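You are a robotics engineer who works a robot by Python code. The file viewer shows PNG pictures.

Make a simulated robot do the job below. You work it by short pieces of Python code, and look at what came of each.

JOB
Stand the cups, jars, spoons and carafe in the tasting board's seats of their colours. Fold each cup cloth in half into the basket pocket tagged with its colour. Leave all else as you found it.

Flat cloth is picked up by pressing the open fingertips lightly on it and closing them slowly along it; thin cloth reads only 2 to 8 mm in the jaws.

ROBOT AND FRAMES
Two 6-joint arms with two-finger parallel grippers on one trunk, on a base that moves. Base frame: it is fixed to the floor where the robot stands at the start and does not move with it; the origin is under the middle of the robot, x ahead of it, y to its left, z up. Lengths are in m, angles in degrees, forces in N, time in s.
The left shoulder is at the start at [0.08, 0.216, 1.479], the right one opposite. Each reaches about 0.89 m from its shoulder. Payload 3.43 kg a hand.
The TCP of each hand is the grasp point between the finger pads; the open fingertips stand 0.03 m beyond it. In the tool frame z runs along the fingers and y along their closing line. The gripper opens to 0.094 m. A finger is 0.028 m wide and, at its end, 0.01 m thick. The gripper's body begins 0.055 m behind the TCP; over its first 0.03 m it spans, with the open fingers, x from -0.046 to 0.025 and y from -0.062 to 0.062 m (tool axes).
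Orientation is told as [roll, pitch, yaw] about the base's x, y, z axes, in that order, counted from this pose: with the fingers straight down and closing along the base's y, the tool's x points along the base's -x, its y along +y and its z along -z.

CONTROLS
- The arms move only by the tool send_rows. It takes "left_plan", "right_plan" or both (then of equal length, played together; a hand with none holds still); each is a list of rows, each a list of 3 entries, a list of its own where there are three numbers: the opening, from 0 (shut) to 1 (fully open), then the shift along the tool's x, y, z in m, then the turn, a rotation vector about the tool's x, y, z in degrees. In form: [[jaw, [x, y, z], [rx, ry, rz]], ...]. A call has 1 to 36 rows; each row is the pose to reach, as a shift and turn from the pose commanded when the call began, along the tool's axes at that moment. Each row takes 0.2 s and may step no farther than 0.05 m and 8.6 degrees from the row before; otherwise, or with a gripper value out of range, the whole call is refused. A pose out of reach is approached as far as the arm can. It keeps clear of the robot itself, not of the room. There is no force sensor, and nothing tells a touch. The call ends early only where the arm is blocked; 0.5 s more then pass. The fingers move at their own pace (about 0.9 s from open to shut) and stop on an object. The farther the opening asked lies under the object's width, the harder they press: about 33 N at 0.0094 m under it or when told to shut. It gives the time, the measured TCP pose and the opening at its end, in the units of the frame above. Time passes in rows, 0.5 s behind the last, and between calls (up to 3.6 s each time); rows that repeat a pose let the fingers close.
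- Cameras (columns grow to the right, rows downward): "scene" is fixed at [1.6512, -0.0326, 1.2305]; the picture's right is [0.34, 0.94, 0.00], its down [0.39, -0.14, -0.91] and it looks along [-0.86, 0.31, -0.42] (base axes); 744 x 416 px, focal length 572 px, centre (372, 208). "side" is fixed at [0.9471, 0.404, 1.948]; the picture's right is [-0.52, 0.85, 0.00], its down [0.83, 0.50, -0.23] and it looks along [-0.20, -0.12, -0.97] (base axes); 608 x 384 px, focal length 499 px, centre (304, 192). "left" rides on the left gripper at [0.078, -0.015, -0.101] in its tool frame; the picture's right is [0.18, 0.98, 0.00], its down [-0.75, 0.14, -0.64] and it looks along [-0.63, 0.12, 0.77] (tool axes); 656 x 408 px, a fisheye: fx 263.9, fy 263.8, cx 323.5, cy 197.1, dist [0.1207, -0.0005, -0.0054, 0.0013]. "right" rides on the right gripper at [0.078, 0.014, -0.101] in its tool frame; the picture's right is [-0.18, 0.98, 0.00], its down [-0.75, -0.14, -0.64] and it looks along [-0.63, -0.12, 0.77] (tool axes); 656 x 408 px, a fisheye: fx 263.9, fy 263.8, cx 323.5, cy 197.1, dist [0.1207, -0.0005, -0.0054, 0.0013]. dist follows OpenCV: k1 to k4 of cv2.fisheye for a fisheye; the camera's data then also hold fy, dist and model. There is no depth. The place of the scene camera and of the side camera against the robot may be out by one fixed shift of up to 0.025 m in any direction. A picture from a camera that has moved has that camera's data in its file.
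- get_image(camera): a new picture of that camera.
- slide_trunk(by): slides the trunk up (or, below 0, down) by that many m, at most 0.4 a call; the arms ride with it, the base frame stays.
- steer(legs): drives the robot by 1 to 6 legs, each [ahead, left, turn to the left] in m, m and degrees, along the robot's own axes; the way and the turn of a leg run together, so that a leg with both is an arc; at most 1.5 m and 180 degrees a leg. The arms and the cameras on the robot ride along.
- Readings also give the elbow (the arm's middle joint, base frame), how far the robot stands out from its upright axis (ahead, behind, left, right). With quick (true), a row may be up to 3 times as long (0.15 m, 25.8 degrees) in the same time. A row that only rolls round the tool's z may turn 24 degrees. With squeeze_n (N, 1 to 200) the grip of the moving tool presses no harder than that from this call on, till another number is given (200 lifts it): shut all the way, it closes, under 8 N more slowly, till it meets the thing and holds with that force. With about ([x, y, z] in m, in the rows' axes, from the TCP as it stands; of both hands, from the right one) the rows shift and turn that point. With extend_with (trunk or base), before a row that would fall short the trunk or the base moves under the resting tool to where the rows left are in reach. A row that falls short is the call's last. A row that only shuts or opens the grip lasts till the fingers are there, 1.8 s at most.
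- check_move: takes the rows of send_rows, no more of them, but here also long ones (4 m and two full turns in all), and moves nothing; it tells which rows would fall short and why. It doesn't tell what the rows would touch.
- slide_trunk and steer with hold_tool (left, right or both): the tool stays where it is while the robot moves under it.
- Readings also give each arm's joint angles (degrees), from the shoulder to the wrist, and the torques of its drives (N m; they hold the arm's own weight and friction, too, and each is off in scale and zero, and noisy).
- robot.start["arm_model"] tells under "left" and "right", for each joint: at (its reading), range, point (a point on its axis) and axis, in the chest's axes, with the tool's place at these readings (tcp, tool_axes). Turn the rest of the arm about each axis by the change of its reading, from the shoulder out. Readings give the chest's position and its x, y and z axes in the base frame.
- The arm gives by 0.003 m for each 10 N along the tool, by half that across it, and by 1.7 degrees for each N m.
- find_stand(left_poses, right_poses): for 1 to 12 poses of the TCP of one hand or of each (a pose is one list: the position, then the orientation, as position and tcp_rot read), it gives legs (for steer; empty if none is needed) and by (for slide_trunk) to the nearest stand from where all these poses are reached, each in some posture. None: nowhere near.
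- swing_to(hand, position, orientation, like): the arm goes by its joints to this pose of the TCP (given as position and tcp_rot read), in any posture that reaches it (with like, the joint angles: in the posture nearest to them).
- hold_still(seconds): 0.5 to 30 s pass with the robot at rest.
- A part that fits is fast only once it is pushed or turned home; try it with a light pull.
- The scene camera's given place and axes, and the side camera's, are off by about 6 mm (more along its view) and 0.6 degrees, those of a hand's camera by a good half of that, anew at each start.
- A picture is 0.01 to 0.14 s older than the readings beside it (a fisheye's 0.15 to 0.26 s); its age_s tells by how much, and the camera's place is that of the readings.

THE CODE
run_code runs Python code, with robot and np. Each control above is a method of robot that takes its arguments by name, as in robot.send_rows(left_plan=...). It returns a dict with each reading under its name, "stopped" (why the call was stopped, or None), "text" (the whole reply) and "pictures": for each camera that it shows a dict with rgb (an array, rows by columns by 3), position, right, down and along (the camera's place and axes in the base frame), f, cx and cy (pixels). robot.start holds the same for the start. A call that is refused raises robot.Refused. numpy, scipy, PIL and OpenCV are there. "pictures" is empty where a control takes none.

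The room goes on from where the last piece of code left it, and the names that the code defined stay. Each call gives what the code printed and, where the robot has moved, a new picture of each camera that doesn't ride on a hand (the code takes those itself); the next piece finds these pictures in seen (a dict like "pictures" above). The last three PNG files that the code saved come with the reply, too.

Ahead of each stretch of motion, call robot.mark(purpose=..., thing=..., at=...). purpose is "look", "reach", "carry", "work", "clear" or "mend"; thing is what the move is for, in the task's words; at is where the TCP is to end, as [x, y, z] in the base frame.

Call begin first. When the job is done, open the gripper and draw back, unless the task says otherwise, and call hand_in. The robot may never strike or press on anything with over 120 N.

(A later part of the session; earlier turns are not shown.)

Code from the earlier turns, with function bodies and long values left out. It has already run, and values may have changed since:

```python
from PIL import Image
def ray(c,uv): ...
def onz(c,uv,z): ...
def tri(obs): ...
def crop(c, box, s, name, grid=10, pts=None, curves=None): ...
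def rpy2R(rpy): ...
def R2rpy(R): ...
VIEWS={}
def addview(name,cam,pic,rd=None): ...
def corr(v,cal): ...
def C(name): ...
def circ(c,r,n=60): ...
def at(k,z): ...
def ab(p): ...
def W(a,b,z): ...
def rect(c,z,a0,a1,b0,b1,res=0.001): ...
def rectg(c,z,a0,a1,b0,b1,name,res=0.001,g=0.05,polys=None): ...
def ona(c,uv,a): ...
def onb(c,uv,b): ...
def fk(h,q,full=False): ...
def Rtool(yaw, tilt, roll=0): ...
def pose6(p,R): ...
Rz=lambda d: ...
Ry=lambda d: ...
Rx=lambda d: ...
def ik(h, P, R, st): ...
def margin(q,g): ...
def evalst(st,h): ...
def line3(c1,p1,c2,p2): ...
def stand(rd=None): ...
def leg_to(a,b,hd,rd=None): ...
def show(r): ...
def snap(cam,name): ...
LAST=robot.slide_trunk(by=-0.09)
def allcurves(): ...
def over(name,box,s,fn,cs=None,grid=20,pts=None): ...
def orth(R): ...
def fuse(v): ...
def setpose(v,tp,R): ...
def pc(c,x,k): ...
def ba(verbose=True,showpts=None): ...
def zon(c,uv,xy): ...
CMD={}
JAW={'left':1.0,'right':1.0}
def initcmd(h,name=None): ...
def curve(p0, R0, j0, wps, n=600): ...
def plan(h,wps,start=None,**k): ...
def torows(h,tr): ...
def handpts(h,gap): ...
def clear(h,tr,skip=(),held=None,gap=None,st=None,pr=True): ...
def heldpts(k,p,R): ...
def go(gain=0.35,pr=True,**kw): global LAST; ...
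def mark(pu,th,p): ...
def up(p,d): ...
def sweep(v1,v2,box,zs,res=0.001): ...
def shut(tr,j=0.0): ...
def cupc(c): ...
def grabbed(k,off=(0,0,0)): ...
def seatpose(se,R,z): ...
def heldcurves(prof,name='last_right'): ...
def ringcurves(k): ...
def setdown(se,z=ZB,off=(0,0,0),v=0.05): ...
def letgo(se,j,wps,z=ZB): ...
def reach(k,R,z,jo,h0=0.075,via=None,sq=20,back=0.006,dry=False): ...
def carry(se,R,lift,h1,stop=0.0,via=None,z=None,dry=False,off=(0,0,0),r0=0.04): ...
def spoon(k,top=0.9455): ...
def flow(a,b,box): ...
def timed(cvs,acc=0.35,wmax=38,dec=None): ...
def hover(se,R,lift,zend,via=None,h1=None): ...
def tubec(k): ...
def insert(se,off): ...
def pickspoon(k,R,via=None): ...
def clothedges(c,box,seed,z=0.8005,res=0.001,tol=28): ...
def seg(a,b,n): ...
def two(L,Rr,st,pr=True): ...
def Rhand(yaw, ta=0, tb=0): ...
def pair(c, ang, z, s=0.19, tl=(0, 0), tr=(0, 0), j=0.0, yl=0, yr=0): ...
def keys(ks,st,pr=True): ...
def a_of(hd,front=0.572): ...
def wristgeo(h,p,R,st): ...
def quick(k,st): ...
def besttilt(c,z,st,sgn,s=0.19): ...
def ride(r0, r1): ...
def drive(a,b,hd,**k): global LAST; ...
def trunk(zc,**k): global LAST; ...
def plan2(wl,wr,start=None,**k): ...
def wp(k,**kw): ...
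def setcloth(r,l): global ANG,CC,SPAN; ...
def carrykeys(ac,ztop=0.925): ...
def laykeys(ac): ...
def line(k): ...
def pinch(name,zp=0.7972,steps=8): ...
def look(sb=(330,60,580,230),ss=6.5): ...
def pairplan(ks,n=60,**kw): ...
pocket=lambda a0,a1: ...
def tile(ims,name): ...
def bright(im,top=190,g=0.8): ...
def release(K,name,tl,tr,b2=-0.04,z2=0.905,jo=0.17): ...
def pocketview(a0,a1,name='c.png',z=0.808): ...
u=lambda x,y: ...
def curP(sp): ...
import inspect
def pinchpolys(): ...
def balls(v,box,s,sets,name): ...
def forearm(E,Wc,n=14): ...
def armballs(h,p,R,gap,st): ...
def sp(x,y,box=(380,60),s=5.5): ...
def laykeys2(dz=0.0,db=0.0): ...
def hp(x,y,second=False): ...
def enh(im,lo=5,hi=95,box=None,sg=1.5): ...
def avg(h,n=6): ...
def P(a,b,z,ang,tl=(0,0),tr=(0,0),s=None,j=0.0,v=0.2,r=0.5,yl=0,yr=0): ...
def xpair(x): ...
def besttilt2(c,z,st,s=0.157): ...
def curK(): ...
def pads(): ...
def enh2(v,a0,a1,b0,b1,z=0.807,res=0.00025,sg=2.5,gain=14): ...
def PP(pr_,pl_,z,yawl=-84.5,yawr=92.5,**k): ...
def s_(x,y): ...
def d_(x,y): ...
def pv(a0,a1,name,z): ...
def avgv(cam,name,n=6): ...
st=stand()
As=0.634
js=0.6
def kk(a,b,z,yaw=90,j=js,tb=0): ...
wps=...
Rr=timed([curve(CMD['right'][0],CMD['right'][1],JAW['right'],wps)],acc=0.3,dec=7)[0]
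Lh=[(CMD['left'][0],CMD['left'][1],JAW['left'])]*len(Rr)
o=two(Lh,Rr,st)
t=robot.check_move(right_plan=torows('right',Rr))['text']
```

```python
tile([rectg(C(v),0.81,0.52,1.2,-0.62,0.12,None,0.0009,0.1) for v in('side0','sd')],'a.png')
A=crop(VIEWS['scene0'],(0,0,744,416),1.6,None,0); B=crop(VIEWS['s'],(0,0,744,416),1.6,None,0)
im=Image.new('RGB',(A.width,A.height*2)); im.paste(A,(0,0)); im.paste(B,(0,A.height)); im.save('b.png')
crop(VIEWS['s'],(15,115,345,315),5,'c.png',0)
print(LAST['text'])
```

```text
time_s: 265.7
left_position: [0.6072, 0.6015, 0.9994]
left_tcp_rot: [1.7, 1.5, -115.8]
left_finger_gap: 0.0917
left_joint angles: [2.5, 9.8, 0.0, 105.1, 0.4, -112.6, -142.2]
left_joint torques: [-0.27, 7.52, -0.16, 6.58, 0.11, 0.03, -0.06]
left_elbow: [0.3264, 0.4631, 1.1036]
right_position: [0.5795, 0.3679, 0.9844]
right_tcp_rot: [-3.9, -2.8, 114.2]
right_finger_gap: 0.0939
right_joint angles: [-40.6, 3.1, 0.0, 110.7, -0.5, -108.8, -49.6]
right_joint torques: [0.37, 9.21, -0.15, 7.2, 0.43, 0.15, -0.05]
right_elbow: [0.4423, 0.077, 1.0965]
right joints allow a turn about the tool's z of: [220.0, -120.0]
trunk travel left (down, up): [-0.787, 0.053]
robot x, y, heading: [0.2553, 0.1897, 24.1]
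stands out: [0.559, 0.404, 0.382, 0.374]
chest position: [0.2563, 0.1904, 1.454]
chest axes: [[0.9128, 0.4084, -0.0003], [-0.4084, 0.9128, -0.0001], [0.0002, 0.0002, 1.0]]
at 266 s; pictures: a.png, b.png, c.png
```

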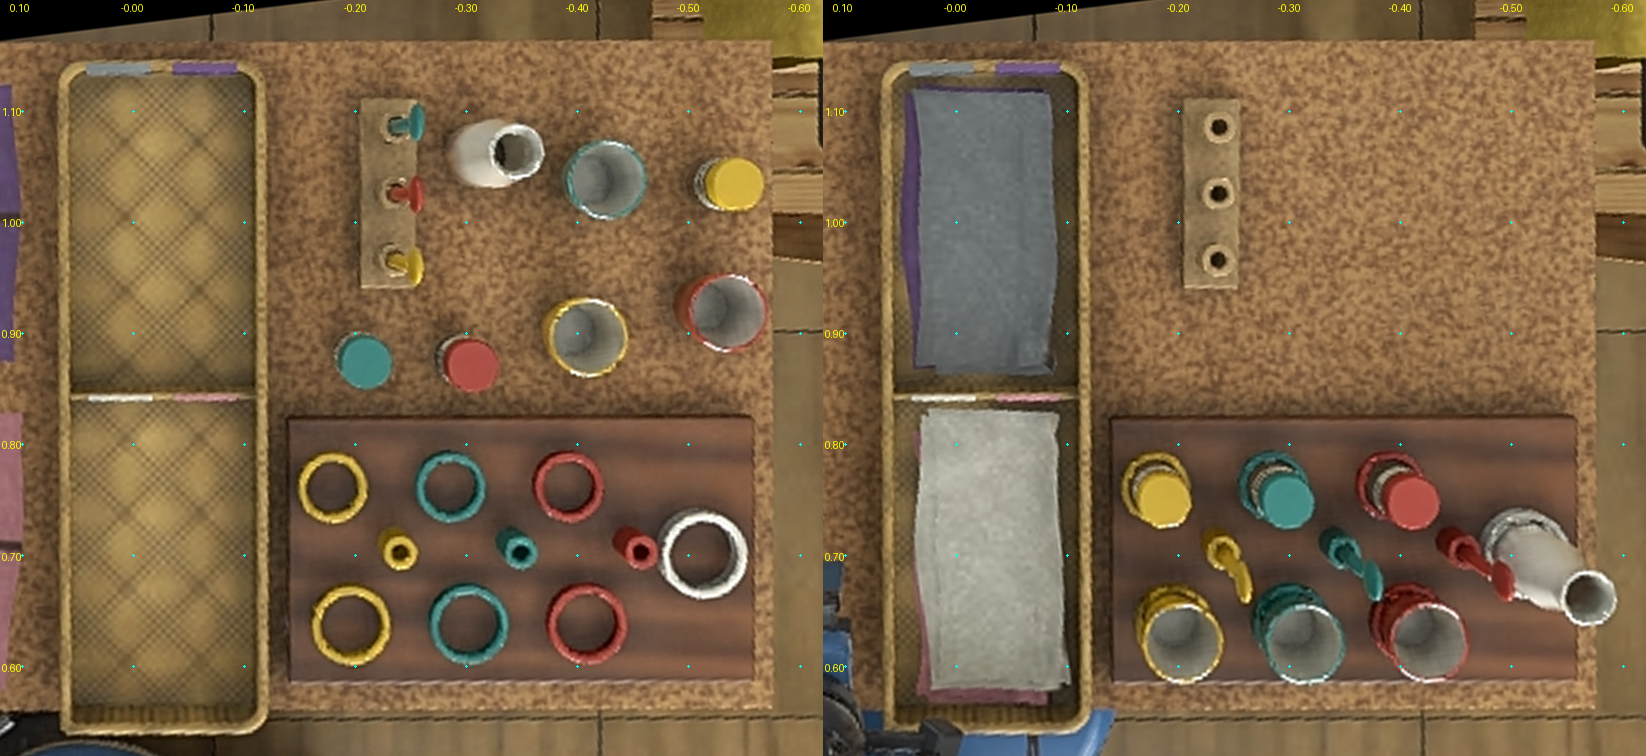

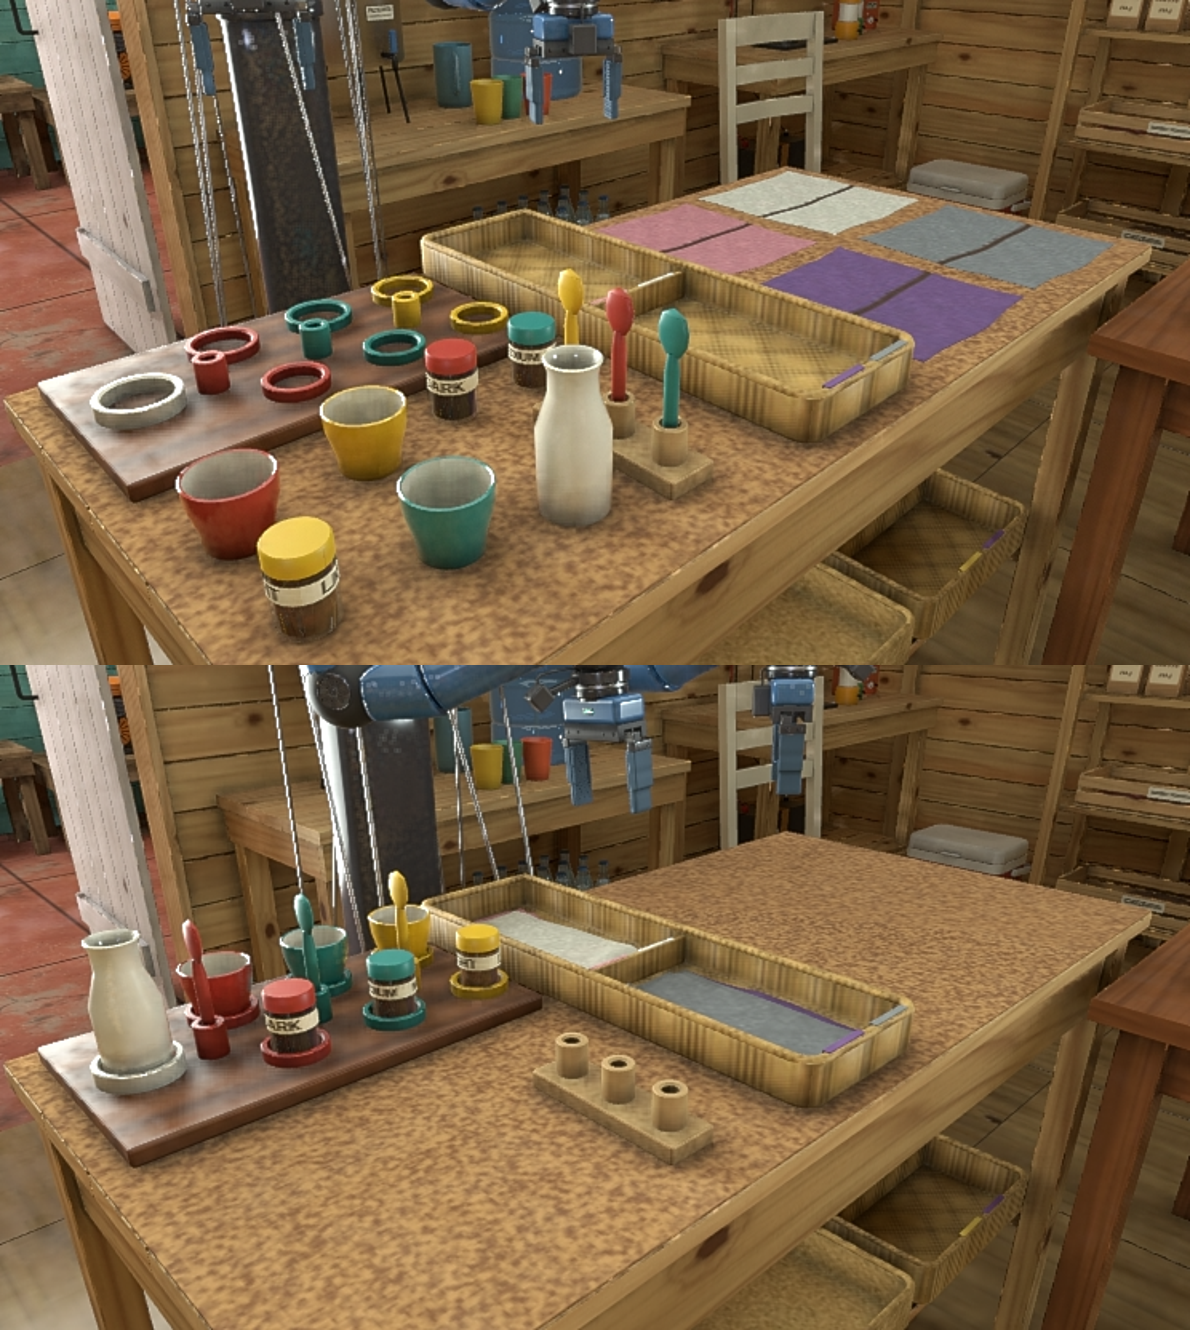

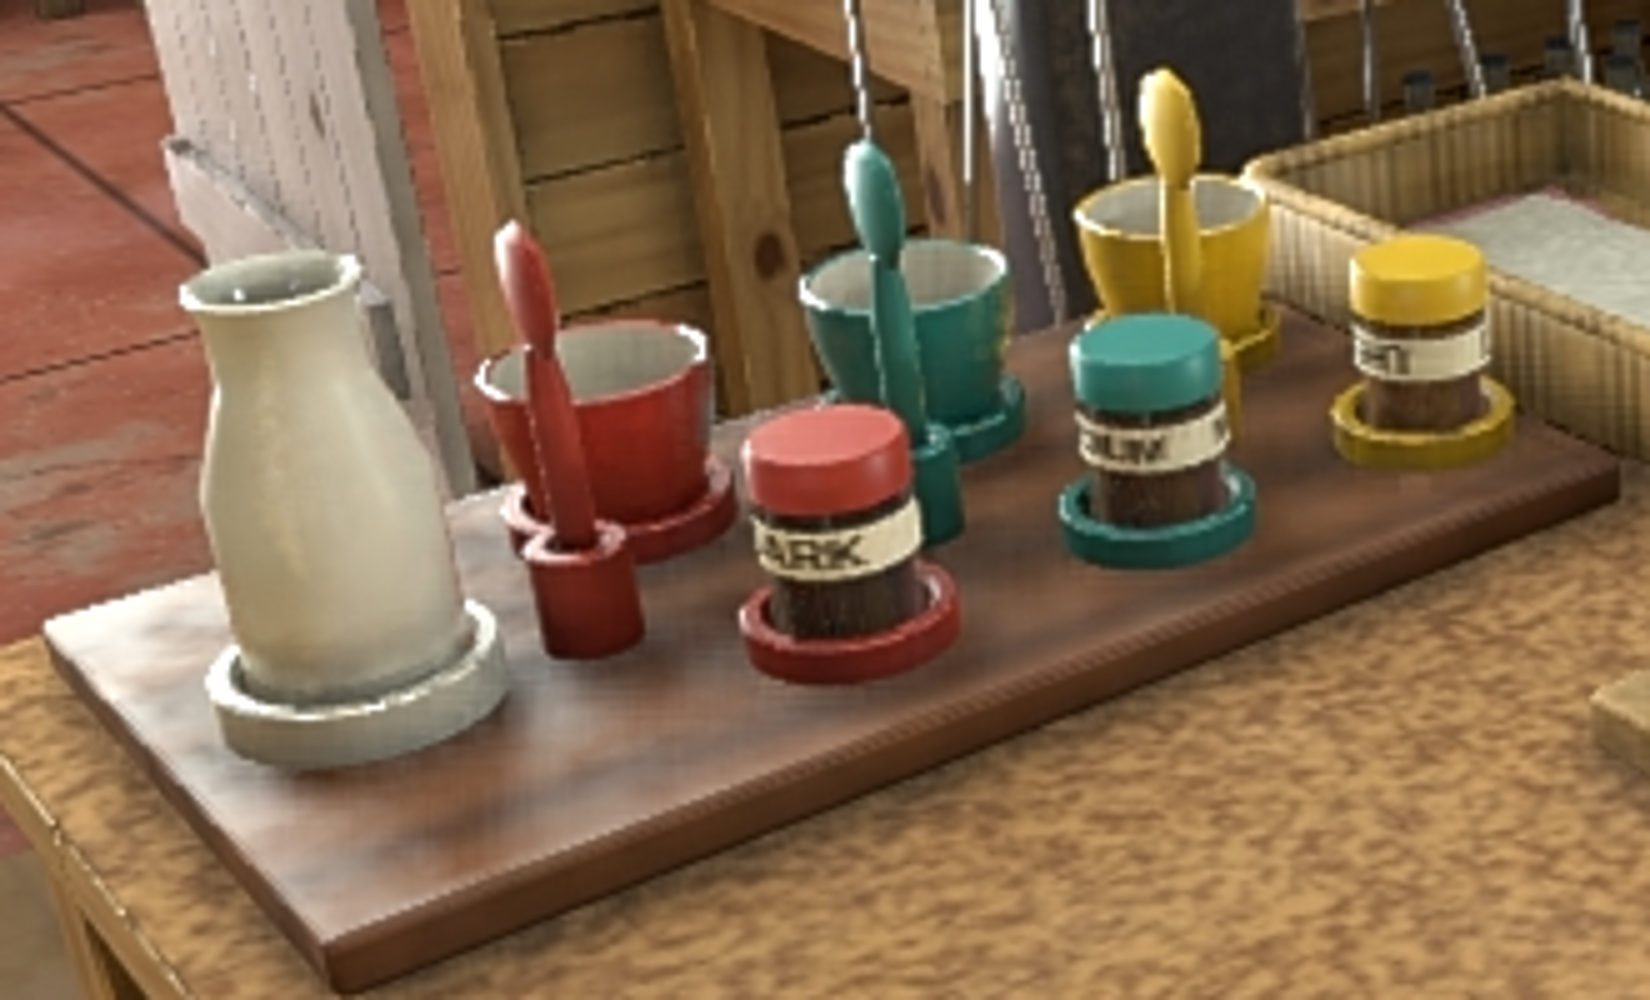

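Request:
hand_in()

```text
Handed in.
```

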